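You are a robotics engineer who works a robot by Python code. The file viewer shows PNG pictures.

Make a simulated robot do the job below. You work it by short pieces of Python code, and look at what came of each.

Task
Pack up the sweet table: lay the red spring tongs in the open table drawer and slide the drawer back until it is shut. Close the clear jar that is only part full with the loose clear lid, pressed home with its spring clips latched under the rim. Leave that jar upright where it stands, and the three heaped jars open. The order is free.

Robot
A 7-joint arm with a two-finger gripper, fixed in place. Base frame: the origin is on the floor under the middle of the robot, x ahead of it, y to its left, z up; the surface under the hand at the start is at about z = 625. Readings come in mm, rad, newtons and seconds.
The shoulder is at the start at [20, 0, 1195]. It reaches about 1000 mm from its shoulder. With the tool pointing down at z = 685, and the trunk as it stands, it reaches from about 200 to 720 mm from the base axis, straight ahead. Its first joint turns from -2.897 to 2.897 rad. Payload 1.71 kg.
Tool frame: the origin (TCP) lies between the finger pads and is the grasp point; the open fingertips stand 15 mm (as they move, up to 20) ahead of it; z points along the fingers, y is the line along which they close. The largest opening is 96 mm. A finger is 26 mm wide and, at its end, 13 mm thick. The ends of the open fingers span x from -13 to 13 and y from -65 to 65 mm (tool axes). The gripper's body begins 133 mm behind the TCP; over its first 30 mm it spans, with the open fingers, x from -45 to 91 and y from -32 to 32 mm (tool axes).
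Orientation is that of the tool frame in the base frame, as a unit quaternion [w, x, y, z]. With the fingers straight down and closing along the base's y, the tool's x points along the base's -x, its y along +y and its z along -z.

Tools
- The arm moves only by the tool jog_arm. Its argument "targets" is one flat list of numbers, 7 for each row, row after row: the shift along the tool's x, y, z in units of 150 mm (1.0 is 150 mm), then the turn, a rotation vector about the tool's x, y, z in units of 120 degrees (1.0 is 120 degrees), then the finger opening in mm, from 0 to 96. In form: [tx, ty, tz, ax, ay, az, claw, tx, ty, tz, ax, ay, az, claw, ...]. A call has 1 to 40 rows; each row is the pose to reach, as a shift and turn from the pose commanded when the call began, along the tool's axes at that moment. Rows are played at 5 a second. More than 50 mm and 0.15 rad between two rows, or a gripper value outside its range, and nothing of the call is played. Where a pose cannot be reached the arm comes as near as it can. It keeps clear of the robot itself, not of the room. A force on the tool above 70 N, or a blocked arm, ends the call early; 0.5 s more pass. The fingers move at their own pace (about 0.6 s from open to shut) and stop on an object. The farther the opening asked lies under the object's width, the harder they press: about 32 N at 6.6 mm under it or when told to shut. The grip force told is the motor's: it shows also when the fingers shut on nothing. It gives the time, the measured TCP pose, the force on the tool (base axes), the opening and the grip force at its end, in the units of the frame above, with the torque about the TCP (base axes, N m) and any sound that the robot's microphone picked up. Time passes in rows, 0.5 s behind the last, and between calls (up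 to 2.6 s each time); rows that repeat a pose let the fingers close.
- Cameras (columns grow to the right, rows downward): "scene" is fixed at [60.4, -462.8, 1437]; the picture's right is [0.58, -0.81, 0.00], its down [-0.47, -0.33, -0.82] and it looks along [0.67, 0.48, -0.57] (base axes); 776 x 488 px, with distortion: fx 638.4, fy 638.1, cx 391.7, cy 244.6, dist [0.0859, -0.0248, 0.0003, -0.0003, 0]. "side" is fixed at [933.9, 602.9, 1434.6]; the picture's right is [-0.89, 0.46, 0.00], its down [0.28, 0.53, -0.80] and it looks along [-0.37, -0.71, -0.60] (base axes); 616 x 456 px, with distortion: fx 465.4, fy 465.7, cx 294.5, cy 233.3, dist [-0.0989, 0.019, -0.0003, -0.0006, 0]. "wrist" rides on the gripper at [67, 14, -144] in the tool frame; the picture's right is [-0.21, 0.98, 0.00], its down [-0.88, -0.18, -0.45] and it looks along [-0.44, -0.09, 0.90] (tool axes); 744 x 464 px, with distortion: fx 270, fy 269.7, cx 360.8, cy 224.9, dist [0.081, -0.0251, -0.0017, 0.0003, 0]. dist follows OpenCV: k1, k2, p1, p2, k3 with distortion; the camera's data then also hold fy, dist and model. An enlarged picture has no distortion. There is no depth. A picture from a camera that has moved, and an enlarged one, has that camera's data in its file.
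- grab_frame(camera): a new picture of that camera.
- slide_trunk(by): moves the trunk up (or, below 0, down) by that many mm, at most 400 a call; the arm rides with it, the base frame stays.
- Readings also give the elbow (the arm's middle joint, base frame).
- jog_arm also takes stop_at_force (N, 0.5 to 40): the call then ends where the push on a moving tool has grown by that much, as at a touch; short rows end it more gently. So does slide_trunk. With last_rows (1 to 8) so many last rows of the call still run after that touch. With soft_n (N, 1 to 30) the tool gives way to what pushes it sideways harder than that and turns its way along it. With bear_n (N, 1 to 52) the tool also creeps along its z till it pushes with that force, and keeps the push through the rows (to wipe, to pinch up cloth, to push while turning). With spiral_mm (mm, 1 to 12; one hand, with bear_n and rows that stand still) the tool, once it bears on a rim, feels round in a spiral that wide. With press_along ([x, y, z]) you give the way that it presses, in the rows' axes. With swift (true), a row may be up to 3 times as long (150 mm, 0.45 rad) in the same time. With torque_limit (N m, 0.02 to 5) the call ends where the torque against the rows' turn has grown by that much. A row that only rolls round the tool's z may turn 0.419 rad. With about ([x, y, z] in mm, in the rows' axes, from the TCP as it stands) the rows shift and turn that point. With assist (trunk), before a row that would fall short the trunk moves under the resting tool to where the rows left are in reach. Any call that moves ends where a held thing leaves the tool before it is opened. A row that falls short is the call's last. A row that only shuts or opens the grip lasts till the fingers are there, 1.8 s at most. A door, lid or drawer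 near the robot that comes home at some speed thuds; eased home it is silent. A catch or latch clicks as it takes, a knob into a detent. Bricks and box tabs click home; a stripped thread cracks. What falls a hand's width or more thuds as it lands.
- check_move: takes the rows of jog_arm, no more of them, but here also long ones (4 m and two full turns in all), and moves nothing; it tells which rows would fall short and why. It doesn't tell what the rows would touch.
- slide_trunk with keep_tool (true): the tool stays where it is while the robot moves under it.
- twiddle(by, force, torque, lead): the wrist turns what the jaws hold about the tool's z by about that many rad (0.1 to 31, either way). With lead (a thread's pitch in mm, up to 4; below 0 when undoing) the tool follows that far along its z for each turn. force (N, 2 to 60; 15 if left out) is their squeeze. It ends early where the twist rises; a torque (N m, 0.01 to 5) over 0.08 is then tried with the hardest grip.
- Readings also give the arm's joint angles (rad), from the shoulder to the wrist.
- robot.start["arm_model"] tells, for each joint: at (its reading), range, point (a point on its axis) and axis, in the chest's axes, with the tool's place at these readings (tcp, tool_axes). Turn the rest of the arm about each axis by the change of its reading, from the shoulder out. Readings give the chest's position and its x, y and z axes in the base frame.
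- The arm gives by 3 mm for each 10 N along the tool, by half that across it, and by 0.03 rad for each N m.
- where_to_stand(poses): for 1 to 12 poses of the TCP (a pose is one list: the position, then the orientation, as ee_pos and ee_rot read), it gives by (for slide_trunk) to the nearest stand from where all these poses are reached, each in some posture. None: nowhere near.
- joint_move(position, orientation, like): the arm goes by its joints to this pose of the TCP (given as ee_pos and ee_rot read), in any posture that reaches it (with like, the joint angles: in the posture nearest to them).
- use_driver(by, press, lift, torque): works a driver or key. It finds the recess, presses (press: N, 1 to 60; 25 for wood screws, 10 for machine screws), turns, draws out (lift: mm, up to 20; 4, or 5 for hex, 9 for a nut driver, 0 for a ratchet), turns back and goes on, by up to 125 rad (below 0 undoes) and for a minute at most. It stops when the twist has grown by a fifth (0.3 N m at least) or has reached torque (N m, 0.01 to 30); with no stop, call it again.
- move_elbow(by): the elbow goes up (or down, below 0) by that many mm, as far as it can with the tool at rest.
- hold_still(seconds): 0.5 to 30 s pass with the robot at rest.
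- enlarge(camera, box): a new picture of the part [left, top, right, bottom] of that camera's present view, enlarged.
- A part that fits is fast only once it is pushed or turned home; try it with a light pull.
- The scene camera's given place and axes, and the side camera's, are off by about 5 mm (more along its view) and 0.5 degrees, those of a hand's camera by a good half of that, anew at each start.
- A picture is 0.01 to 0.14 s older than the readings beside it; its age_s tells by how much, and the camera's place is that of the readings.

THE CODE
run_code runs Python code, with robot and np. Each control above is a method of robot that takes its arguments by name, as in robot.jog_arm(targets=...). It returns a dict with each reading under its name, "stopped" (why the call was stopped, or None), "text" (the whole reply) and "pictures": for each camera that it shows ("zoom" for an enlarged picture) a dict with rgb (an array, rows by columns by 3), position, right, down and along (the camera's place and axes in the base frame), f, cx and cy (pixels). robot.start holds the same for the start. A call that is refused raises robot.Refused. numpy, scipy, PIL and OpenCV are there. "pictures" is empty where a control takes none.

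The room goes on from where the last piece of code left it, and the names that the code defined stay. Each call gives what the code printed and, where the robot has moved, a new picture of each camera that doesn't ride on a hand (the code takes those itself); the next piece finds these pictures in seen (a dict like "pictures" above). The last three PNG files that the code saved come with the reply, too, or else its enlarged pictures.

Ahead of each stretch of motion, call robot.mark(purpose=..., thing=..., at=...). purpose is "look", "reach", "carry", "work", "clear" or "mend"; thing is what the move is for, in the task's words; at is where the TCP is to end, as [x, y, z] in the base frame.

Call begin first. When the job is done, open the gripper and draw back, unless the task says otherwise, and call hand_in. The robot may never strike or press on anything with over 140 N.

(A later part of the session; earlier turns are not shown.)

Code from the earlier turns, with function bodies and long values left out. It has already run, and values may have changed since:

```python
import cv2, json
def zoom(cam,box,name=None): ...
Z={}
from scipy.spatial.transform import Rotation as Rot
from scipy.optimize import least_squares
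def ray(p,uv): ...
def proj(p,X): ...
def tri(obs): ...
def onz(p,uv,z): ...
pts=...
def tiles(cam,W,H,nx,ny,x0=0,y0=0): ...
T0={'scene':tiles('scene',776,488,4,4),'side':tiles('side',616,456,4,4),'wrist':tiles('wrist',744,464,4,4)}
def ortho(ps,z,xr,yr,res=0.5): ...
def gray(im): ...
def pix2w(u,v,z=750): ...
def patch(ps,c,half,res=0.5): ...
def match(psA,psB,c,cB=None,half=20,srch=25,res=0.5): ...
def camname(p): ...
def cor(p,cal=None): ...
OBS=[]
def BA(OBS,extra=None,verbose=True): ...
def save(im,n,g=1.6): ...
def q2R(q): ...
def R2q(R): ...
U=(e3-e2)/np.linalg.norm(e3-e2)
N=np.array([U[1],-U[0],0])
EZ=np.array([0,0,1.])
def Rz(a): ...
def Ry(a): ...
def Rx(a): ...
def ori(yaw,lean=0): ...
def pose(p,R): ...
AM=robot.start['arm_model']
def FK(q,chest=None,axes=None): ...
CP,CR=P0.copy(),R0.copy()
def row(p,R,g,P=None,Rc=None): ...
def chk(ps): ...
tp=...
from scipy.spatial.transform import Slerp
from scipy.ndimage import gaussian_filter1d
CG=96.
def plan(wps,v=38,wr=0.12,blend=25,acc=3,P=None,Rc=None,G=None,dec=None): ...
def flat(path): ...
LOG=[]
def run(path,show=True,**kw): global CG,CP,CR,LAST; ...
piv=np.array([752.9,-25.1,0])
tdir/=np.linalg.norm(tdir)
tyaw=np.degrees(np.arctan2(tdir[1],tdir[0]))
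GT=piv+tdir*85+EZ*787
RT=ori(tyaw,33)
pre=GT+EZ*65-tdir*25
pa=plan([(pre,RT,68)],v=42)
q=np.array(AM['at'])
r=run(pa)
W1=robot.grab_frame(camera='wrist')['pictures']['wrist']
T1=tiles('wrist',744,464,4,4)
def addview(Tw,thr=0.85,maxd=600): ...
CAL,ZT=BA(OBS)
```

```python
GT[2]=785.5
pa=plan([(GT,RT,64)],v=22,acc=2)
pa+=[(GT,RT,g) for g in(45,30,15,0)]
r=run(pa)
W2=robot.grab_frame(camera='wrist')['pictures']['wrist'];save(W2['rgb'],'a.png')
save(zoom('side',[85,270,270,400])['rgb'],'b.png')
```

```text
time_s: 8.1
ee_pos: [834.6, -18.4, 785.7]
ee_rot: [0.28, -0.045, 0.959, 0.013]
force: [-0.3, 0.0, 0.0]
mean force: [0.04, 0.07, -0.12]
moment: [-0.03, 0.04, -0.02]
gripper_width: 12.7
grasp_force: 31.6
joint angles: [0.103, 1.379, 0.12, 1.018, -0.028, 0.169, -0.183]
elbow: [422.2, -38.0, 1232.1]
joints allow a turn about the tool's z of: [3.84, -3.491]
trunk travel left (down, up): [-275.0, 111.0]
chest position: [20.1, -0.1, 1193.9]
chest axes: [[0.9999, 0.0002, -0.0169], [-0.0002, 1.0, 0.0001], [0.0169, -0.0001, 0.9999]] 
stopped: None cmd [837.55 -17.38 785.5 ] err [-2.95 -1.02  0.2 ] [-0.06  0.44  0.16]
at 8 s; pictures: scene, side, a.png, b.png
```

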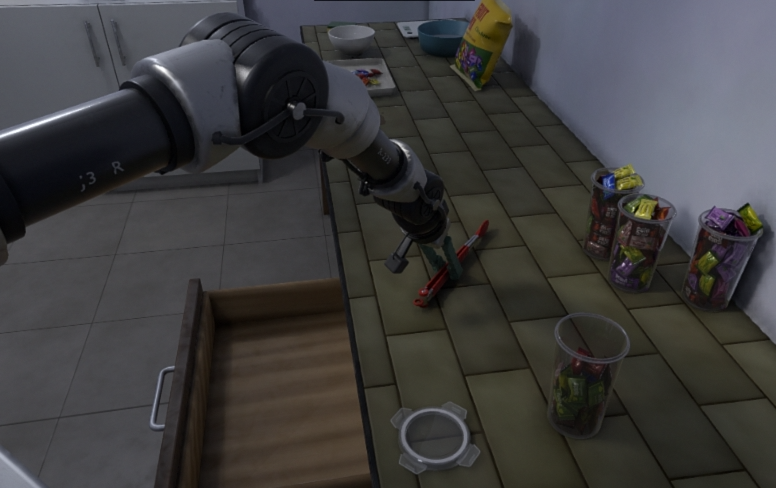

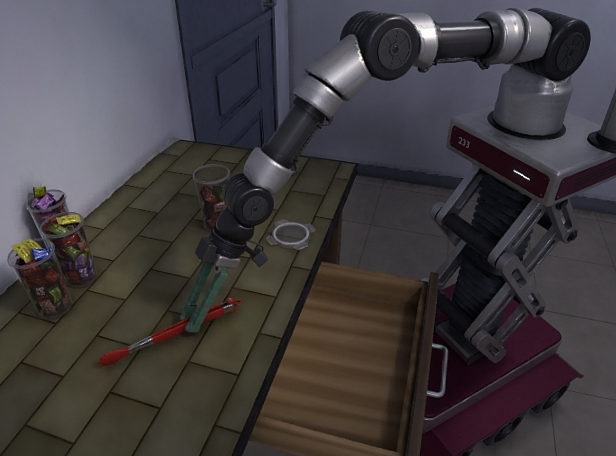

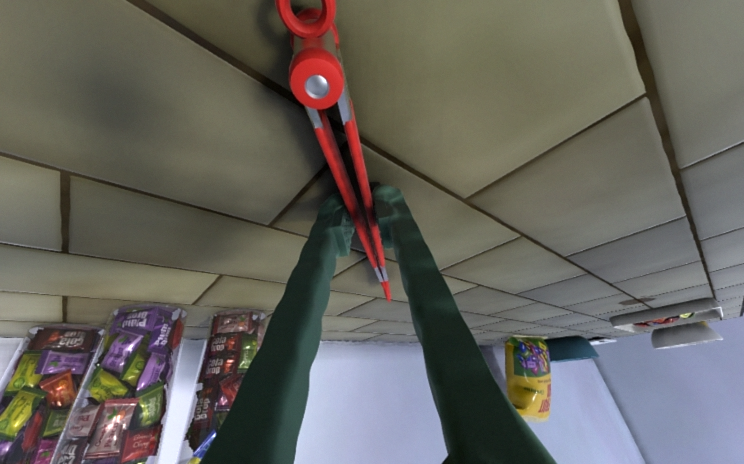

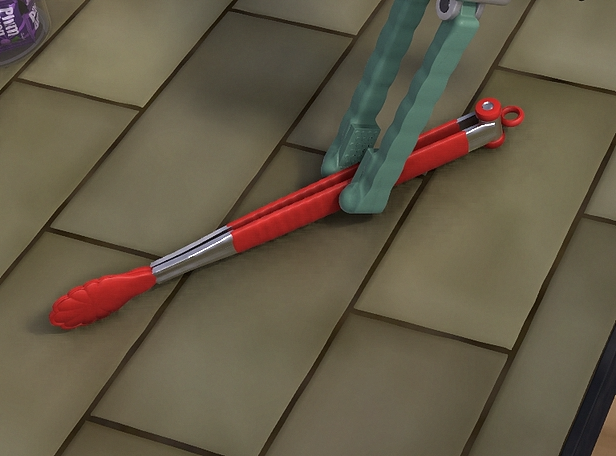

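```python
import copy
AM=copy.deepcopy(robot.start['arm_model'])
d=np.array(AM['axis'][4])*20.5
for i in(5,6): AM['point'][i]=list(np.array(AM['point'][i])+d)
AM['tcp']=list(np.array(AM['tcp'])+d)
for l in [robot.start]+LOG: print(FK(l['joint angles'],l['chest position'],l['chest axes'])[0]-l['ee_pos'])
def sim(path,q=None,every=1):
    q=np.array(LAST['joint angles'] if q is None else q,float);out=[]
    ch,ax=LAST['chest position'],LAST['chest axes']
    for k,(p,R,g) in enumerate(path):
        for it in range(25):
            x,Rr,_=FK(q,ch,ax);e=np.r_[(p-x)/300,Rot.from_matrix(R@Rr.T).as_rotvec()]
            if np.linalg.norm(e)<1e-3:break
            Jm=np.zeros((6,7))
            for i in range(7):
                q2=q.copy();q2[i]+=1e-4;x2,R2,_=FK(q2,ch,ax);Jm[:,i]=np.r_[(x2-x)/300,Rot.from_matrix(R2@Rr.T).as_rotvec()]/1e-4
            q=q+Jm.T@np.linalg.solve(Jm@Jm.T+1e-3*np.eye(6),e)
        out.append(q.copy())
        if k%every==0 or k==len(path)-1: print(k,p,q,'elbow',FK(q,ch,ax)[2][3].round(),round(np.linalg.norm(e),3))
    return out
PD=U*455+N*305+EZ*(623+26.5);RDp=ori(45,33)
pa=plan([(GT+EZ*75-tdir*20,RT,0),(np.array([690,15,865]),ori(12,33),0),(PD*[1,1,0]+EZ*840,RDp,0),(PD+EZ*14,RDp,0)],v=36,wr=0.1,blend=22)
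sim(pa)
print(robot.check_move(targets=flat(pa+[(PD-EZ*6,RDp,0)]))['text'])
tipT=RT.T@(tdir*182-EZ*26.5);ringT=RT.T@(-tdir*104-EZ*26.5)
for p,R,g in pa:
    a=p+R@tipT;b=p+R@ringT;print(np.array([a@U,a@N,a[2]]).round(),np.array([b@U,b@N,b[2]]).round())
```

```text
[-2.35  2.91 -1.54]
[-1.28  1.21 -1.61]
[ 0.54  0.65 -1.5 ]
0 [835.28 -17.58 794.03] [ 0.1   1.36  0.12  1.02 -0.02  0.19 -0.18] elbow [ 420.  -36. 1241.] 0.0
1 [830.69 -17.98 811.07] [ 0.1   1.31  0.11  1.08 -0.02  0.18 -0.17] elbow [ 417.  -37. 1260.] 0.0
2 [822.54 -18.19 836.25] [ 0.11  1.24  0.12  1.16 -0.02  0.17 -0.17] elbow [ 412.  -38. 1288.] 0.0
3 [797.85 -13.67 858.89] [ 0.12  1.15  0.13  1.31 -0.03  0.12 -0.18] elbow [ 401.  -41. 1325.] 0.0
4 [763.91  -4.8  862.36] [ 0.14  1.08  0.15  1.47 -0.04  0.03 -0.2 ] elbow [ 391.  -46. 1350.] 0.0
5 [729.84   4.39 863.56] [ 0.15  1.03  0.17  1.61 -0.06 -0.05 -0.22] elbow [ 381.  -50. 1370.] 0.0
6 [696.16  14.93 863.82] [ 0.18  0.99  0.2   1.74 -0.08 -0.12 -0.24] elbow [ 373.  -55. 1385.] 0.0
7 [665.15  29.94 860.81] [ 0.22  0.97  0.25  1.83 -0.14 -0.18 -0.29] elbow [ 367.  -66. 1392.] 0.0
8 [638.76  45.43 856.6 ] [ 0.25  0.96  0.3   1.9  -0.21 -0.21 -0.33] elbow [ 363.  -77. 1394.] 0.0
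9 [612.79  60.85 852.34] [ 0.28  0.96  0.33  1.97 -0.28 -0.24 -0.37] elbow [ 361.  -86. 1394.] 0.0
10 [586.82  76.27 848.08] [ 0.31  0.97  0.36  2.03 -0.34 -0.27 -0.41] elbow [ 359.  -93. 1394.] 0.0
11 [560.85  91.7  843.03] [ 0.32  0.97  0.38  2.08 -0.4  -0.29 -0.45] elbow [ 359.  -97. 1392.] 0.0
12 [539.9  104.14 822.21] [ 0.31  1.02  0.37  2.1  -0.45 -0.33 -0.49] elbow [ 369.  -97. 1375.] 0.0
13 [537.54 105.53 787.09] [ 0.29  1.1   0.34  2.06 -0.45 -0.37 -0.51] elbow [ 384.  -95. 1344.] 0.0
14 [537.5  105.56 751.78] [ 0.27  1.19  0.32  2.   -0.46 -0.41 -0.53] elbow [ 396.  -93. 1311.] 0.0
15 [537.5  105.56 716.47] [ 0.26  1.27  0.3   1.94 -0.47 -0.43 -0.54] elbow [ 405.  -91. 1277.] 0.0
16 [537.5  105.56 689.98] [ 0.26  1.34  0.29  1.89 -0.48 -0.44 -0.55] elbow [ 410.  -91. 1251.] 0.0
17 [537.5  105.56 672.33] [ 0.25  1.38  0.29  1.86 -0.48 -0.45 -0.55] elbow [ 412.  -90. 1234.] 0.0
18 [537.5  105.56 663.5 ] [ 0.25  1.4   0.28  1.84 -0.49 -0.45 -0.55] elbow [ 413.  -90. 1225.] 0.0
every row is in reach
[719. 719. 768.] [499. 536. 768.]
[715. 716. 785.] [495. 533. 785.]
[709. 710. 810.] [489. 528. 810.]
[697. 687. 832.] [474. 508. 832.]
[683. 652. 836.] [454. 481. 836.]
[669. 617. 837.] [435. 453. 837.]
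[657. 579. 837.] [416. 425. 837.]
[653. 533. 834.] [400. 401. 834.]
[653. 487. 830.] [388. 380. 830.]
[651. 441. 826.] [377. 361. 826.]
[648. 394. 822.] [367. 341. 822.]
[643. 347. 817.] [358. 322. 817.]
[638. 309. 796.] [352. 307. 796.]
[637. 305. 761.] [351. 305. 761.]
[637. 305. 725.] [351. 305. 725.]
[637. 305. 690.] [351. 305. 690.]
[637. 305. 663.] [351. 305. 663.]
[637. 305. 646.] [351. 305. 646.]
[637. 305. 637.] [351. 305. 637.]
at 8 s; pictures: scene, side
```

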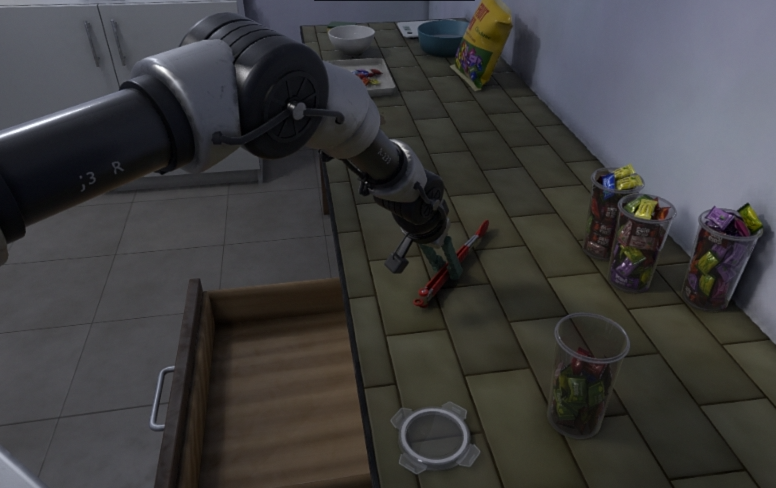

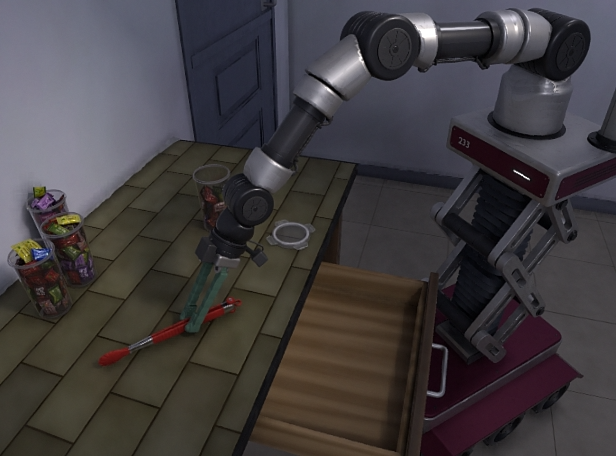

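```python
robot.mark(purpose='carry',thing='red spring tongs',at=[float(v) for v in PD])
r=run(pa)
W3=robot.grab_frame(camera='wrist')['pictures']['wrist'];save(W3['rgb'],'a.png')
Z['p_d']=zoom('side',[230,245,470,456]);save(Z['p_d']['rgb'],'b.png')
Z['p_s']=zoom('scene',[120,255,420,488]);save(Z['p_s']['rgb'],'c.png')
```

```text
time_s: 12.3
ee_pos: [537.3, 103.3, 666.3]
ee_rot: [0.262, -0.366, 0.886, 0.108]
force: [-0.1, 0.0, -1.0]
moment: [-0.02, 0.03, 0.0]
gripper_width: 12.7
grasp_force: 31.6
joint angles: [0.222, 1.422, 0.251, 1.861, -0.482, -0.524, -0.548]
elbow: [415.9, -78.0, 1216.9]
joints allow a turn about the tool's z of: [5.76, -4.014]
trunk travel left (down, up): [-275.0, 111.0]
chest position: [19.9, 0.1, 1194.0]
chest axes: [[0.9999, 0.0002, -0.0168], [-0.0002, 1.0, -0.0001], [0.0168, 0.0001, 0.9999]] 
stopped: None cmd [537.5  105.56 663.5 ] err [-0.2  -2.26  2.8 ] [-0.06  0.03 -0.12]
at 12 s; pictures: scene, side, a.png, b.png, c.png
```

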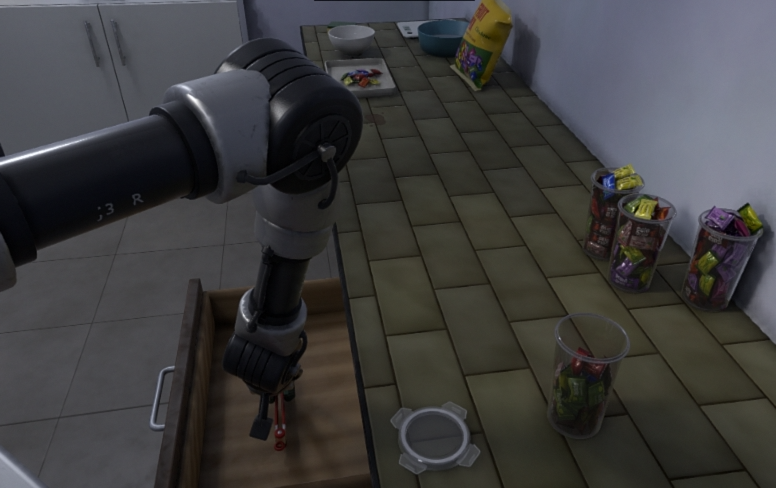

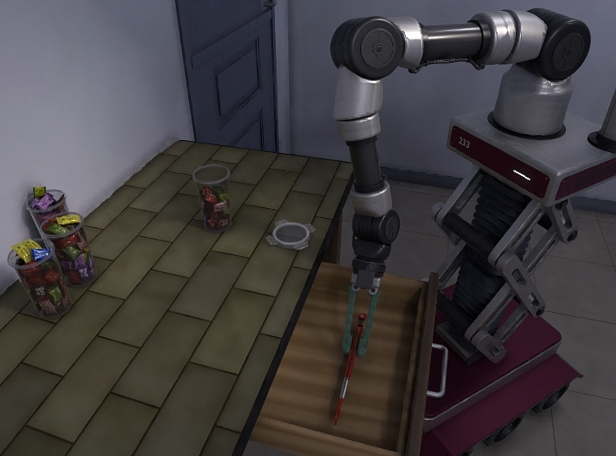

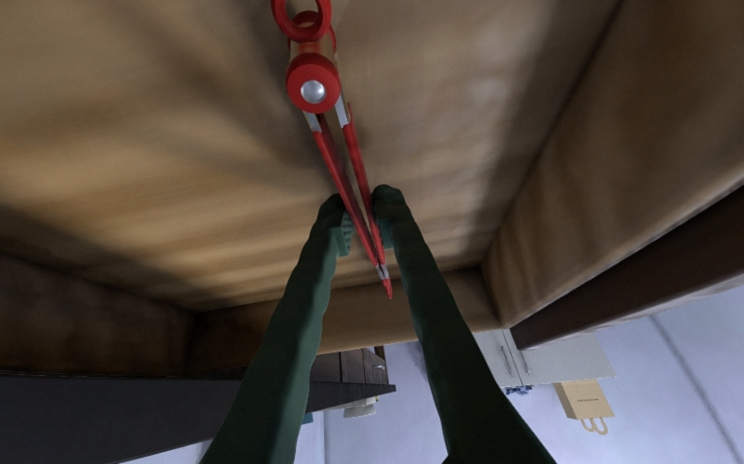

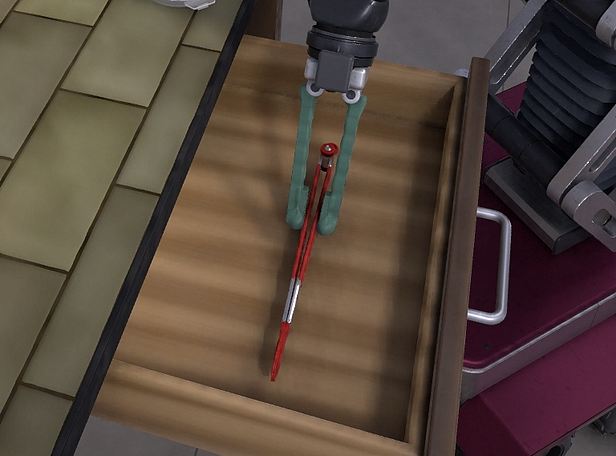

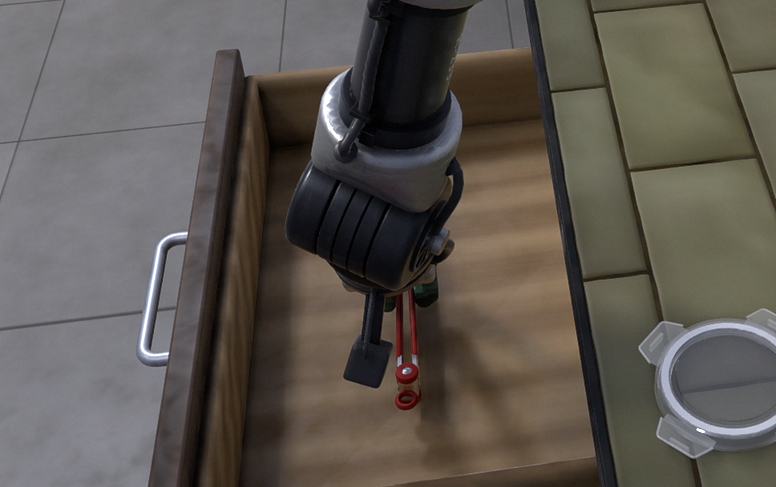

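```python
pa=[(CP-EZ*d,CR,0) for d in(4,8,11,13,15,17,19,21)]
r=run(pa,stop_at_force=2.0)
```

```text
time_s: 14.2
ee_pos: [536.6, 103.1, 651.7]
ee_rot: [0.263, -0.365, 0.887, 0.108]
force: [0.3, 0.4, -1.2]
moment: [0.0, 0.03, -0.01]
gripper_width: 12.7
grasp_force: 31.9
joint angles: [0.22, 1.457, 0.248, 1.831, -0.489, -0.531, -0.548]
elbow: [414.7, -80.0, 1203.4]
joints allow a turn about the tool's z of: [5.76, -4.014]
trunk travel left (down, up): [-275.0, 111.0]
chest position: [19.9, 0.1, 1193.9]
chest axes: [[0.9999, 0.0001, -0.0167], [-0.0001, 1.0, -0.0001], [0.0167, 0.0001, 0.9999]]
stopped in row 7: the force on the tool changed by as much as was asked; the commanded pose now lies on the row's line, as far along as the tool got 
stopped: stopped in row 7: the force on the tool changed by as much as was asked; the commanded pose now lies on the row's line, as far along as the tool got cmd [537.5  105.56 642.5 ] err [-0.9  -2.46  9.2 ] [-0.   -0.03 -0.27]
at 14 s; pictures: scene, side
```

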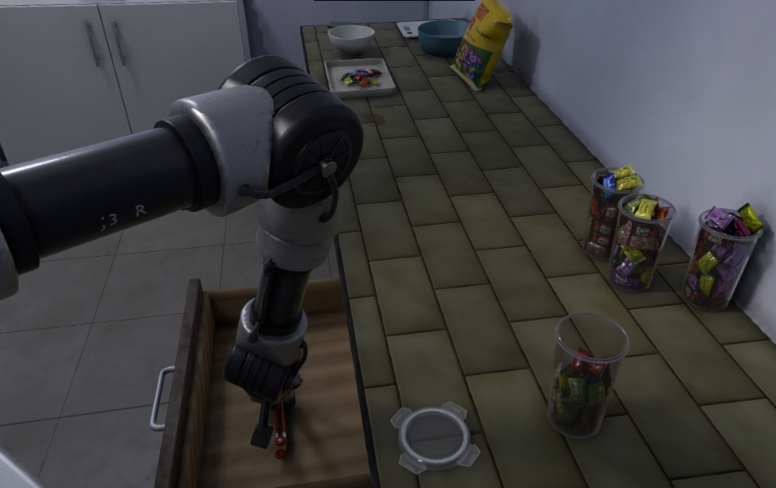

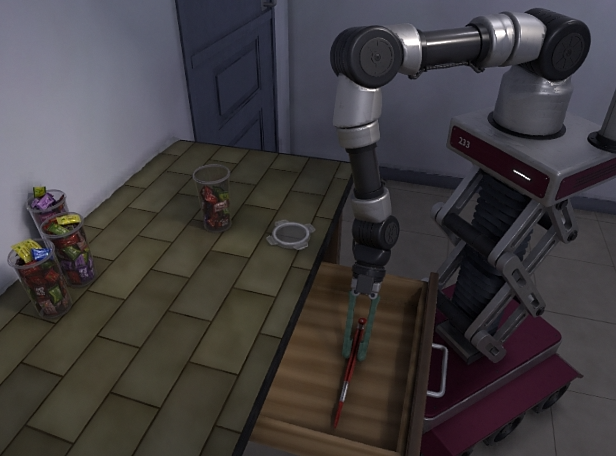

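```python
def sync():
    global CP,CR
    CP,CR=np.array(LAST['ee_pos'],float),q2R(LAST['ee_rot'])
up=CP+EZ*60
robot.mark(purpose='clear',thing='red spring tongs',at=[float(v) for v in up])
pa=[(CP,CR,g) for g in(12,22,32,44,60)]+plan([(up,CR,60)],v=30,acc=2,dec=1,G=60)
r=run(pa);sync()
RP=ori(-45,12)
H0=U*469.5+N*92+EZ*668
pa=plan([(U*458+N*290+EZ*785,ori(30,28),55),(U*469.5+N*92+EZ*785,RP,40),(H0,RP,40)],v=40,wr=0.135,blend=22,acc=2)
sim(pa)
for p,R,g in pa:
    a=p+R@[0,0,20];b=p+R@[85,14,-150];print(np.array([a@U,a@N,a[2]]).round(),np.array([b@U,b@N,b[2]]).round(),b.round())
print(robot.check_move(targets=flat(pa+[(H0+N*320,RP,40)]))['text'])
p=cor(Z['tr'])
print(onz(p,(510,120),1025),onz(p,(347,35),1025))
for uv in((415,240),(415,375)):
    o,d=ray(p,uv);print(o+d*(100-o[1])/d[1])
save(zoom('side',[230,245,470,456])['rgb'],'b.png')
```

```text
time_s: 17.2
ee_pos: [533.5, 102.7, 711.5]
ee_rot: [0.262, -0.367, 0.886, 0.109]
force: [0.3, -1.0, 0.7]
moment: [-0.01, 0.01, 0.03]
gripper_width: 59.6
grasp_force: 0.1
joint angles: [0.222, 1.309, 0.257, 1.965, -0.464, -0.52, -0.538]
elbow: [411.9, -79.8, 1261.9]
joints allow a turn about the tool's z of: [5.76, -4.189]
trunk travel left (down, up): [-275.0, 111.0]
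chest position: [19.9, 0.0, 1193.9]
chest axes: [[0.9999, 0.0001, -0.0168], [-0.0001, 1.0, 0.0], [0.0168, 0.0, 0.9999]] 
stopped: None cmd [536.6 103.1 711.7] err [-3.1 -0.4 -0.2] [0.01 0.09 0.29]
0 [532.8  105.15 723.02] [ 0.22  1.24  0.27  1.98 -0.43 -0.45 -0.5 ] elbow [ 406.  -77. 1288.] 0.0
1 [531.34 110.07 745.89] [ 0.16  1.17  0.25  2.03 -0.3  -0.46 -0.47] elbow [ 402.  -52. 1317.] 0.0
2 [527.44 118.61 774.81] [ 0.07  1.08  0.23  2.09 -0.12 -0.45 -0.42] elbow [ 392.  -17. 1352.] 0.0
3 [517.57 131.12 784.47] [-0.02  1.04  0.2   2.12  0.04 -0.45 -0.36] elbow [ 385.   16. 1367.] 0.0
4 [504.91 145.44 785.  ] [-0.11  1.02  0.19  2.14  0.19 -0.46 -0.3 ] elbow [ 381.   46. 1371.] 0.0
5 [492.1  159.86 785.  ] [-0.19  1.01  0.17  2.15  0.34 -0.46 -0.24] elbow [ 374.   75. 1375.] 0.0
6 [479.28 174.28 785.  ] [-0.27  1.01  0.16  2.15  0.5  -0.44 -0.19] elbow [ 365.  104. 1378.] 0.0
7 [466.47 188.7  785.  ] [-0.36  1.    0.13  2.14  0.66 -0.41 -0.14] elbow [ 354.  132. 1381.] 0.0
8 [453.66 203.12 785.  ] [-0.45  0.99  0.1   2.12  0.83 -0.36 -0.11] elbow [ 340.  160. 1383.] 0.0
9 [440.84 217.54 785.  ] [-0.56  0.98  0.04  2.09  1.03 -0.29 -0.1 ] elbow [ 321.  191. 1385.] 0.0
10 [428.03 231.96 785.  ] [-0.71  0.99 -0.08  2.06  1.29 -0.18 -0.14] elbow [ 293.  230. 1385.] 0.0
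11 [415.22 246.38 784.95] [-0.73  0.99 -0.06  2.03  1.78 -0.18 -0.48] elbow [ 287.  237. 1384.] 0.0
12 [402.4  260.81 780.65] [-0.66  1.    0.06  1.99  1.95 -0.29 -0.54] elbow [ 302.  223. 1379.] 0.0
13 [397.39 266.44 744.9 ] [-0.69  1.09  0.04  1.93  1.96 -0.27 -0.48] elbow [ 307.  240. 1347.] 0.0
14 [397.29 266.56 706.45] [-0.74  1.18 -0.01  1.87  1.92 -0.21 -0.41] elbow [ 306.  261. 1311.] 0.0
15 [397.29 266.56 680.82] [-0.77  1.25 -0.04  1.83  1.91 -0.18 -0.37] elbow [ 304.  272. 1287.] 0.0
16 [397.29 266.56 668.  ] [-0.78  1.28 -0.06  1.81  1.9  -0.16 -0.36] elbow [ 303.  278. 1274.] 0.001
[462. 302. 706.] [300. 282. 805.] [412.  12. 805.]
[464. 299. 729.] [307. 266. 832.] [405.  29. 832.]
[466. 291. 757.] [319. 240. 866.] [395.  55. 866.]
[467. 276. 767.] [330. 209. 880.] [381.  85. 880.]
[468. 257. 767.] [342. 176. 885.] [366. 117. 885.]
[468. 239. 767.] [355. 145. 889.] [354. 148. 889.]
[468. 220. 766.] [370. 116. 893.] [344. 179. 893.]
[469. 201. 766.] [386.  88. 896.] [336. 210. 896.]
[469. 182. 766.] [403.  63. 900.] [330. 240. 900.]
[469. 162. 766.] [421.  40. 904.] [326. 269. 904.]
[469. 143. 766.] [440.  19. 907.] [324. 297. 907.]
[469. 124. 766.] [458.   0. 910.] [324. 323. 910.]
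[469. 104. 761.] [476. -16. 909.] [325. 348. 909.]
[470.  96. 725.] [483. -22. 874.] [326. 357. 874.]
[470.  96. 687.] [483. -22. 835.] [326. 357. 835.]
[470.  96. 661.] [483. -22. 810.] [326. 357. 810.]
[470.  96. 648.] [483. -22. 797.] [326. 357. 797.]
every row is in reach
[ 190.95  202.15 1025.  ] [ 183.2   -84.68 1025.  ]
[136.25 100.   735.54]
[-18.6  100.   302.52]
at 17 s; pictures: scene, side, b.png
```

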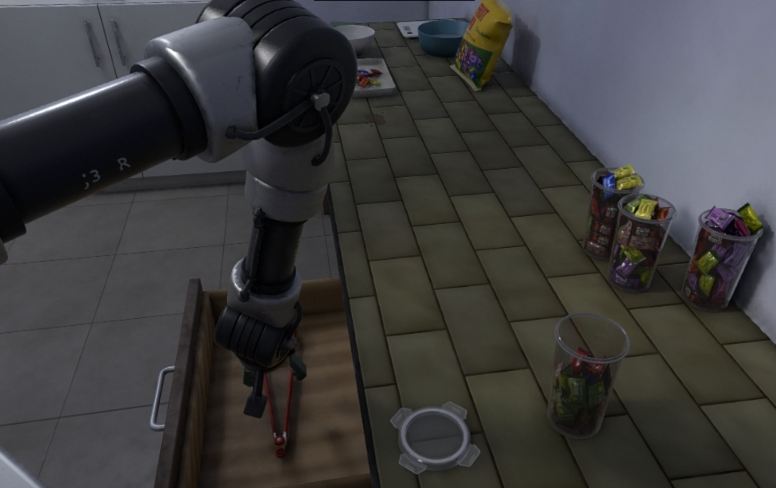

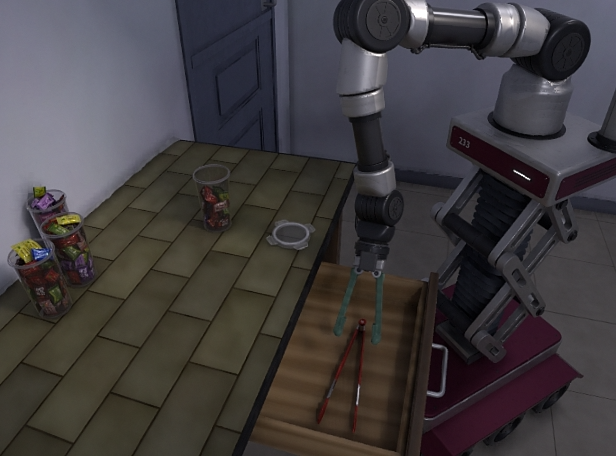

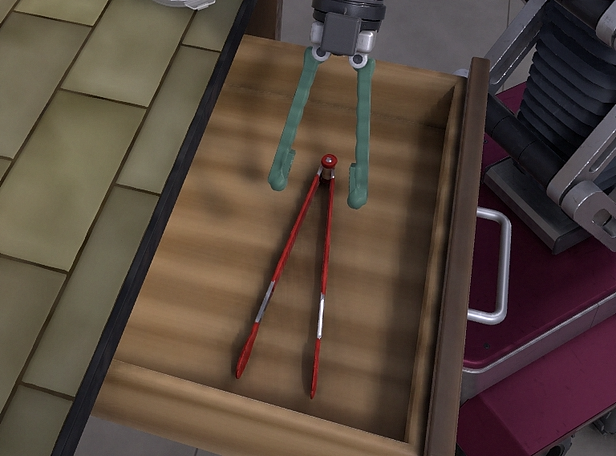

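```python
def ori2(yaw,lean,ldir): return Rz(ldir)@Ry(-lean)@Rz(-ldir)@ori(yaw,0)
RP=ori(-45,0)
pa=plan([(U*458+N*295+EZ*785,ori2(28,20,45),55),(U*469.5+N*190+EZ*790,ori2(-8,4,40),48),(U*469.5+N*92+EZ*780,ori2(-40,0,40),40),(H0+EZ*50,RP,40),(H0,RP,40)],v=40,wr=0.135,blend=22,acc=2)
qs=sim(pa)
for p,R,g in pa:
    a=p+R@[0,0,20];b=p+R@[85,14,-150];print(np.array([a@U,a@N,a[2]]).round(),b.round())
sim([(H0+N*d,RP,40) for d in range(40,321,40)],qs[-1])
print(robot.check_move(targets=flat(pa+[(H0+N*320,RP,40)]))['text'])
```

```text
0 [533.39 104.1  720.06] [ 0.24  1.25  0.28  1.96 -0.45 -0.42 -0.49] elbow [ 405.  -82. 1286.] 0.0
1 [533.17 106.91 737.17] [ 0.2   1.19  0.28  1.97 -0.37 -0.35 -0.45] elbow [ 402.  -67. 1309.] 0.0
2 [532.64 111.31 762.46] [ 0.15  1.11  0.27  1.99 -0.26 -0.23 -0.38] elbow [ 394.  -46. 1341.] 0.0
3 [528.74 118.91 781.15] [ 0.08  1.04  0.25  1.99 -0.14 -0.13 -0.3 ] elbow [ 386.  -19. 1365.] 0.0
4 [518.03 132.88 785.98] [-0.02  1.01  0.19  1.99 -0.02 -0.09 -0.22] elbow [ 381.   16. 1376.] 0.0
5 [505.54 148.49 787.05] [-0.13  0.99  0.14  1.99  0.09 -0.05 -0.13] elbow [ 374.   52. 1382.] 0.0
6 [492.99 164.15 788.  ] [-0.24  0.98  0.08  1.99  0.2   0.   -0.03] elbow [ 366.   86. 1386.] 0.0
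7 [480.42 179.82 788.93] [-0.34  0.98  0.02  1.97  0.29  0.07  0.06] elbow [ 355.  119. 1387.] 0.0
8 [467.19 195.65 789.32] [-0.43  0.98 -0.04  1.95  0.38  0.14  0.17] elbow [ 343.  148. 1387.] 0.0
9 [451.97 211.73 787.86] [-0.51  0.98 -0.08  1.96  0.46  0.17  0.28] elbow [ 331.  173. 1386.] 0.0
10 [436.01 227.77 785.59] [-0.59  0.99 -0.11  1.96  0.54  0.18  0.39] elbow [ 319.  195. 1385.] 0.0
11 [420.01 243.8  783.24] [-0.66  0.99 -0.14  1.97  0.61  0.2   0.5 ] elbow [ 305.  216. 1382.] 0.0
12 [404.59 259.25 777.59] [-0.73  1.01 -0.17  1.96  0.69  0.22  0.61] elbow [ 293.  236. 1377.] 0.0
13 [397.52 266.33 745.09] [-0.74  1.09 -0.15  1.92  0.75  0.19  0.67] elbow [ 301.  247. 1348.] 0.0
14 [397.29 266.56 706.55] [-0.71  1.18 -0.11  1.86  0.77  0.14  0.68] elbow [ 316.  248. 1314.] 0.0
15 [397.29 266.56 680.85] [-0.69  1.24 -0.09  1.82  0.78  0.12  0.67] elbow [ 325.  248. 1290.] 0.0
16 [397.29 266.56 668.  ] [-0.68  1.27 -0.08  1.8   0.78  0.11  0.67] elbow [ 329.  247. 1278.] 0.001
[462. 303. 703.] [415.  10. 804.]
[462. 301. 720.] [414.  22. 829.]
[464. 298. 744.] [415.  39. 867.]
[465. 289. 762.] [413.  61. 896.]
[466. 272. 767.] [404.  91. 909.]
[467. 253. 768.] [394. 122. 916.]
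[469. 233. 768.] [386. 153. 923.]
[470. 213. 769.] [380. 183. 930.]
[471. 192. 769.] [375. 213. 935.]
[471. 170. 768.] [367. 242. 935.]
[470. 147. 766.] [358. 270. 934.]
[470. 124. 763.] [350. 296. 932.]
[470. 102. 758.] [344. 321. 927.]
[470.  92. 725.] [344. 334. 895.]
[470.  92. 687.] [347. 336. 857.]
[470.  92. 661.] [347. 337. 831.]
[470.  92. 648.] [347. 337. 818.]
0 [425.55 238.25 668.  ] [-0.61  1.27 -0.1   1.77  0.75  0.13  0.63] elbow [ 346.  224. 1276.] 0.0
1 [453.81 209.94 668.  ] [-0.55  1.28 -0.12  1.73  0.72  0.17  0.59] elbow [ 361.  202. 1273.] 0.0
2 [482.06 181.63 668.  ] [-0.49  1.29 -0.14  1.68  0.69  0.22  0.56] elbow [ 374.  182. 1268.] 0.0
3 [510.32 153.31 668.  ] [-0.43  1.31 -0.17  1.62  0.66  0.27  0.53] elbow [ 384.  162. 1262.] 0.0
4 [538.58 125.   668.  ] [-0.38  1.33 -0.2   1.55  0.64  0.33  0.51] elbow [ 394.  142. 1254.] 0.0
5 [566.84  96.69 668.  ] [-0.33  1.35 -0.23  1.47  0.61  0.39  0.49] elbow [ 402.  123. 1244.] 0.0
6 [595.1   68.38 668.  ] [-0.29  1.39 -0.26  1.37  0.59  0.46  0.48] elbow [ 409.  104. 1231.] 0.0
7 [623.35  40.07 668.  ] [-0.24  1.43 -0.28  1.25  0.57  0.54  0.48] elbow [ 415.   84. 1215.] 0.0
every row is in reach
at 17 s; pictures: scene, side
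```

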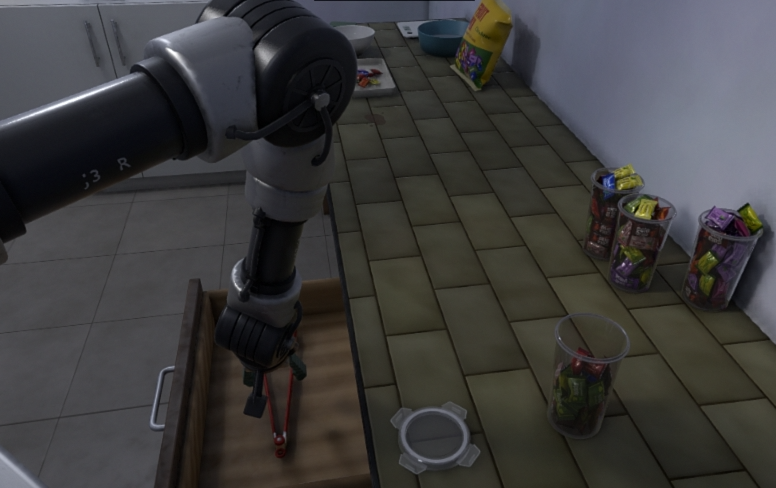

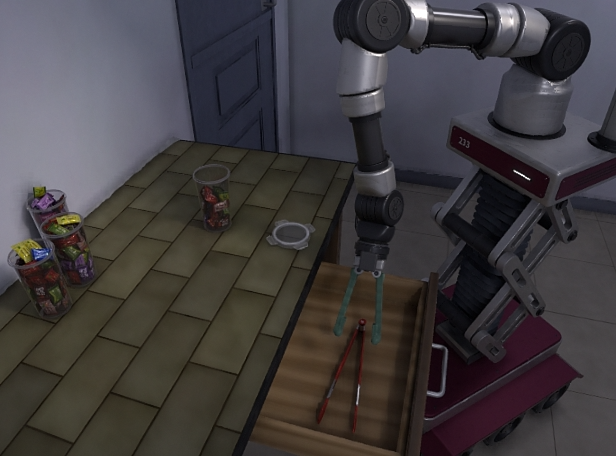

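```python
robot.mark(purpose='reach',thing='table drawer',at=[float(v) for v in H0])
r=run(pa);sync()
print(CP@U,CP@N)
W4=robot.grab_frame(camera='wrist')['pictures']['wrist'];save(W4['rgb'],'a.png')
Z['h_w']=zoom('wrist',[230,130,530,330]);save(Z['h_w']['rgb'],'b.png')
```

```text
time_s: 21.1
ee_pos: [399.9, 268.8, 667.0]
ee_rot: [-0.001, 0.381, 0.925, -0.003]
force: [0.2, 0.2, -0.1]
moment: [0.0, 0.0, -0.03]
gripper_width: 40.7
grasp_force: 0.0
joint angles: [-0.689, 1.3, -0.059, 1.789, 0.785, 0.063, 0.67]
elbow: [326.8, 250.0, 1266.3]
joints allow a turn about the tool's z of: [2.793, -5.585]
trunk travel left (down, up): [-275.0, 111.0]
chest position: [19.9, -0.1, 1194.0]
chest axes: [[0.9999, 0.0001, -0.0168], [-0.0001, 1.0, 0.0001], [0.0168, -0.0001, 0.9999]] 
stopped: None cmd [397.29 266.56 668.  ] err [ 2.61  2.24 -1.  ] [-0.27  0.24  0.23]
472.9295985548775 92.25532402372451
at 21 s; pictures: scene, side, a.png, b.png
```

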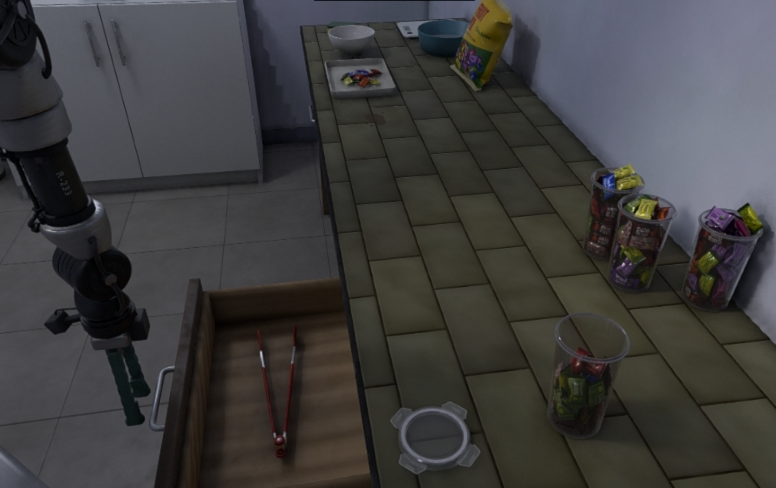

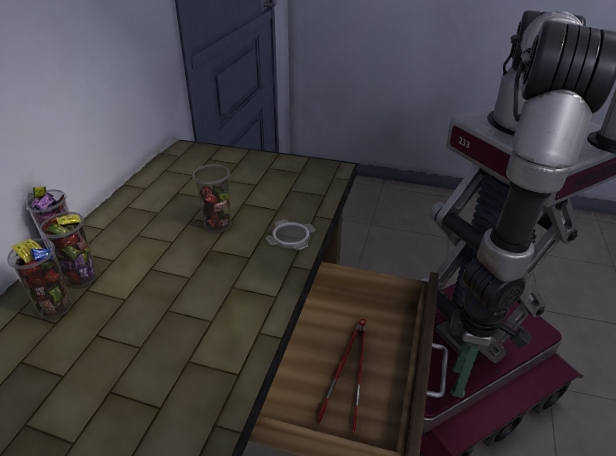

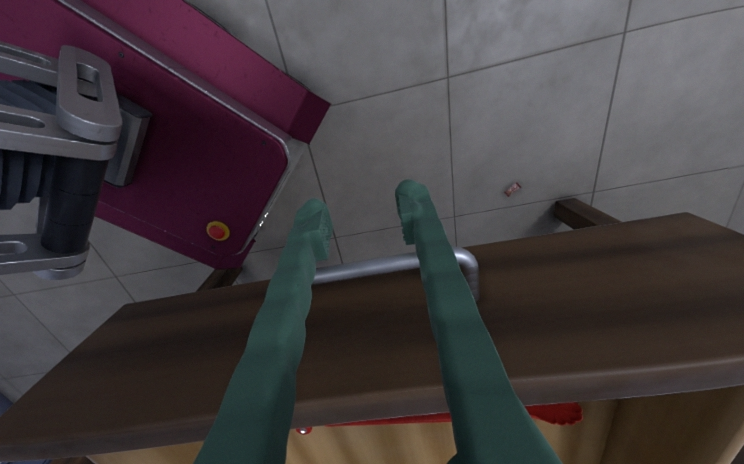

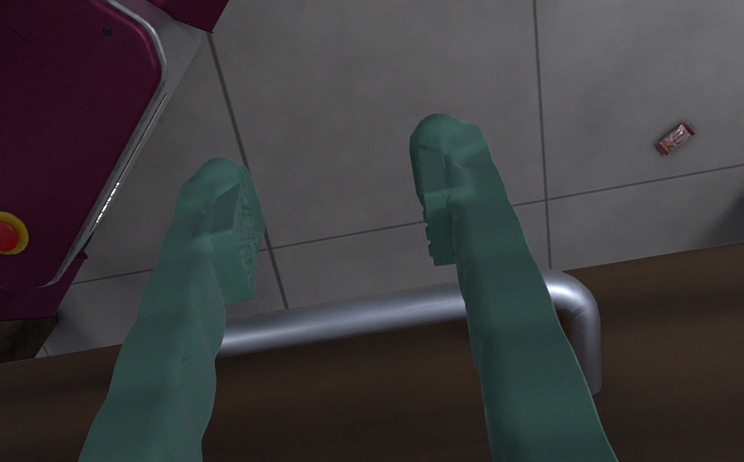

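```python
HE=U*471+N*406+EZ*667
robot.mark(purpose='work',thing='table drawer',at=[float(v) for v in HE])
ns=np.cumsum([5,6,6,7,10,15,20,24,26,26,26,26,26,24,18,13,8])
pa=[(U*471+N*(92.3+d)+EZ*667,RP,40) for d in ns]
r=run(pa);print(np.array(r['ee_pos'])@N)
if not r['stopped']:
    pa=[(CP+N*d,RP,40) for d in np.cumsum([5,5,4,4,3,3,3,3,3,3,3,3,3,3,3,3])]
    r=run(pa,stop_at_force=12);print(np.array(r['ee_pos'])@N)
W5=robot.grab_frame(camera='wrist')['pictures']['wrist'];save(W5['rgb'],'a.png',2)
```

```text
time_s: 24.9
ee_pos: [597.1, 64.8, 665.7]
ee_rot: [0.0, 0.383, 0.924, 0.0]
force: [-2.2, 1.9, -0.1]
moment: [0.0, -0.04, 0.09]
gripper_width: 40.7
grasp_force: 0.0
joint angles: [-0.262, 1.403, -0.23, 1.372, 0.581, 0.417, 0.471]
elbow: [409.9, 94.6, 1227.2]
joints allow a turn about the tool's z of: [2.793, -4.538]
trunk travel left (down, up): [-275.0, 111.0]
chest position: [19.6, 0.1, 1194.0]
chest axes: [[0.9999, 0.0, -0.0165], [0.0, 1.0, -0.0001], [0.0165, 0.0001, 0.9999]] 
stopped: None cmd [600.61  64.98 667.  ] err [-3.51 -0.18 -1.3 ] [ 0.    0.   -0.03]
375.9509770090993
time_s: 27.9
ee_pos: [619.6, 39.2, 667.2]
ee_rot: [-0.001, 0.382, 0.924, 0.003]
force: [0.1, -0.2, -0.4]
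moment: [-0.11, -0.11, -0.02]
gripper_width: 39.3
grasp_force: 0.1
joint angles: [-0.215, 1.428, -0.25, 1.283, 0.56, 0.482, 0.459]
elbow: [416.9, 77.4, 1215.0]
joints allow a turn about the tool's z of: [2.793, -4.538]
trunk travel left (down, up): [-275.0, 111.0]
chest position: [19.8, -0.1, 1194.0]
chest axes: [[0.9999, 0.0, -0.0166], [0.0, 1.0, 0.0001], [0.0166, -0.0001, 0.9999]]
heard: thud
stopped in row 12: the force on the tool changed by as much as was asked; the commanded pose now lies on the row's line, as far along as the tool got 
stopped: stopped in row 12: the force on the tool changed by as much as was asked; the commanded pose now lies on the row's line, as far along as the tool got cmd [638.76  26.76 667.  ] err [-19.16  12.44   0.2 ] [ 0.36 -0.03  0.08]
409.9648671723632
at 28 s; pictures: scene, side, a.png
```

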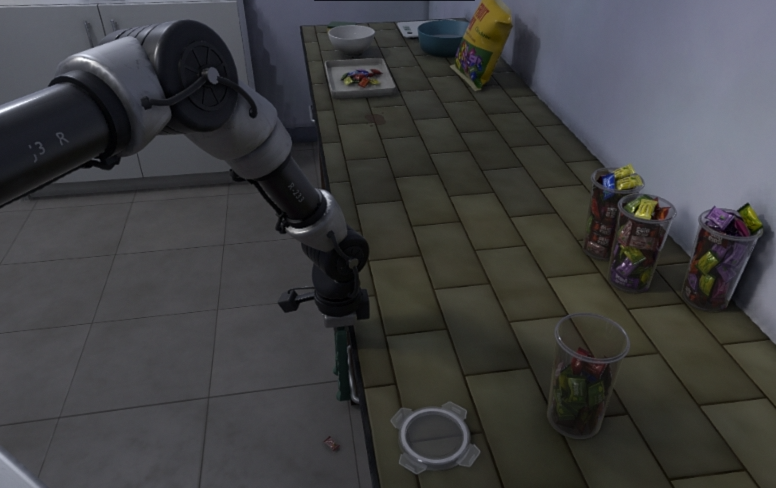

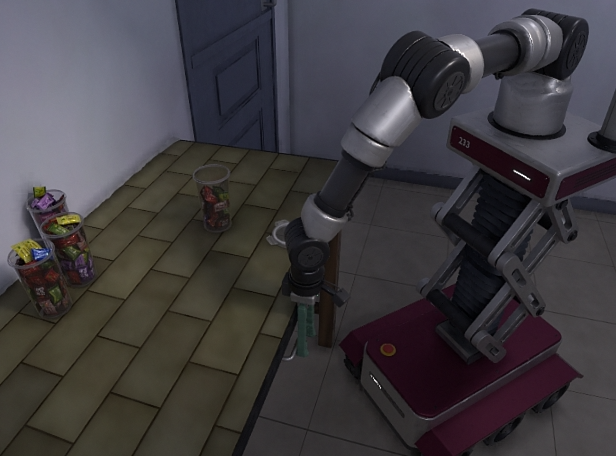

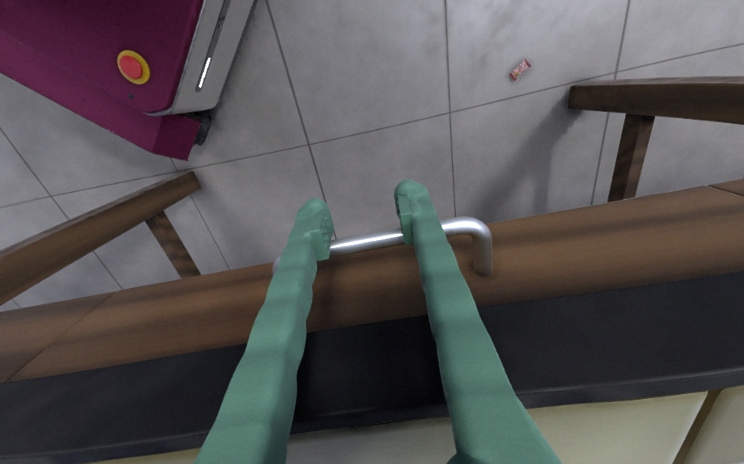

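```python
save(zoom('wrist',[0,250,200,400])['rgb'],'a.png',2)
save(zoom('wrist',[620,140,744,240])['rgb'],'b.png',2)
def ringfit(p,c,z,r0=34,r1=47,ang=None,half=60,res=0.15,mode='outer'):
    """fit the outer edge of the bright gasket in an ortho view"""
    im=ortho([cor(p)],z,(c[0]-half,c[0]+half+res/2),(c[1]-half,c[1]+half+res/2),res)
    g=cv2.GaussianBlur(im[...,2].astype(np.float32),(0,0),1.5);n=half/res
    rr=np.arange(r0,r1,0.05);P=[]
    for a in (np.arange(0,360,3) if ang is None else ang):
        ca,sa=np.cos(np.radians(a)),np.sin(np.radians(a))
        v=cv2.remap(g,(n+rr*ca/res).astype(np.float32)[None],(n-rr*sa/res).astype(np.float32)[None],cv2.INTER_LINEAR)[0]
        dv=gaussian_filter1d(v,3,order=1);i=np.argmin(dv) if mode=='outer' else np.argmax(dv)
        P.append([rr[i]*ca,rr[i]*sa])
    P=np.array(P)
    s=least_squares(lambda x:np.linalg.norm(P-x[:2],axis=1)-x[2],[0,0,np.median(np.linalg.norm(P,axis=1))],loss='cauchy',f_scale=0.2)
    return np.array([c[0]+s.x[0],c[1]+s.x[1],z]),s.x[2],np.median(abs(s.fun)),im
obs=[]
for k in('lid_s','lid_d','lid_w'):
    c,rad,e,_=ringfit(Z[k],(536,-183),ZT+10.6);print(k,c,rad,e);obs.append((cor(Z[k]),proj(cor(Z[k]),c)[0]))
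LC,e=tri(obs);print(LC,e,ZT)
```

```text
lid_s [ 536.43 -183.86  769.72] 42.03003799318777 0.06260866795583553
lid_d [ 536.33 -183.72  769.72] 42.16947054703412 0.10042851717453516
lid_w [ 536.5  -183.92  769.72] 42.15768804733751 0.051420711374674966
[ 536.42 -183.84  769.72] [0.06 0.14 0.08] 759.1245489185227
at 28 s; pictures: a.png, b.png
```

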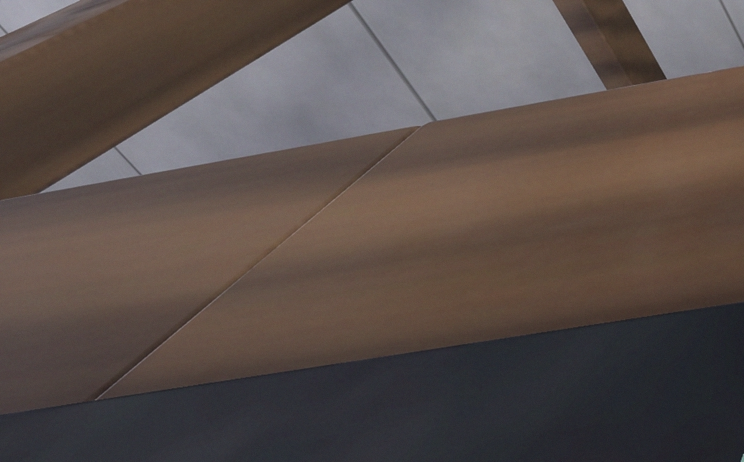

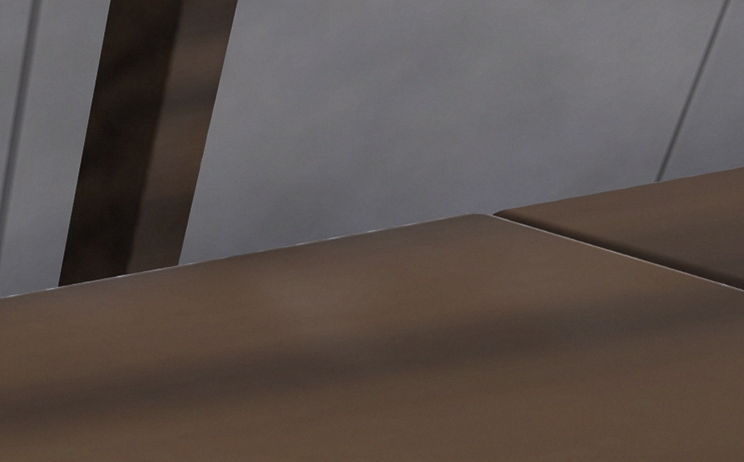

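```python
sync()
RL=ori(-45,0)
GL=np.array([LC[0],LC[1],ZT+17.3])
pa=plan([(U*462+N*385+EZ*700,RL,46),(U*425+N*385+EZ*825,RL,70),(np.array([LC[0],LC[1]+12,832]),RL,96),(np.array([LC[0],LC[1],803]),RL,96)],v=38,blend=16,acc=2)
for p,R,g in pa: print(np.array([p@U,p@N,p[2],g]).round())
print(robot.check_move(targets=flat(pa))['text'])
robot.mark(purpose='reach',thing='loose clear lid',at=[float(v) for v in GL])
r=run(pa);sync()
W6=robot.grab_frame(camera='wrist')['pictures']['wrist'];save(W6['rgb'],'a.png')
T6=tiles('wrist',744,464,4,4)
Z['lid_w6']=zoom('wrist',[250,90,490,280]);save(Z['lid_w6']['rgb'],'b.png')
c,rad,e,im=ringfit(Z['lid_w6'],LC,LC[2]);print(c,rad,e);save(im,'c.png')
```

```text
[465. 403. 677.  42.]
[462. 391. 697.  45.]
[453. 385. 730.  52.]
[443. 385. 764.  58.]
[433. 385. 798.  65.]
[413. 394. 824.  72.]
[384. 414. 827.  76.]
[354. 434. 828.  81.]
[325. 454. 829.  86.]
[296. 474. 830.  90.]
[267. 495. 829.  95.]
[254. 505. 814.  96.]
[250. 509. 803.  96.]
every row is in reach
time_s: 30.9
ee_pos: [535.2, -178.6, 802.2]
ee_rot: [0.001, 0.384, 0.923, 0.0]
force: [0.5, -0.2, -0.6]
moment: [0.0, 0.0, 0.01]
gripper_width: 94.8
grasp_force: 0.1
joint angles: [0.211, 1.049, -0.187, 1.723, 0.45, 0.394, 0.068]
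elbow: [378.3, -81.8, 1363.8]
joints allow a turn about the tool's z of: [3.491, -4.363]
trunk travel left (down, up): [-275.0, 111.0]
chest position: [19.9, 0.0, 1193.9]
chest axes: [[0.9999, 0.0, -0.0167], [0.0, 1.0, 0.0], [0.0167, 0.0, 0.9999]] 
stopped: None cmd [ 536.42 -183.84  803.  ] err [-1.22  5.24 -0.8 ] [-0.04 -0.11 -0.18]
[ 536.31 -181.8   769.72] 41.86558944521893 0.06850443416884389
at 31 s; pictures: scene, side, a.png, b.png, c.png
```

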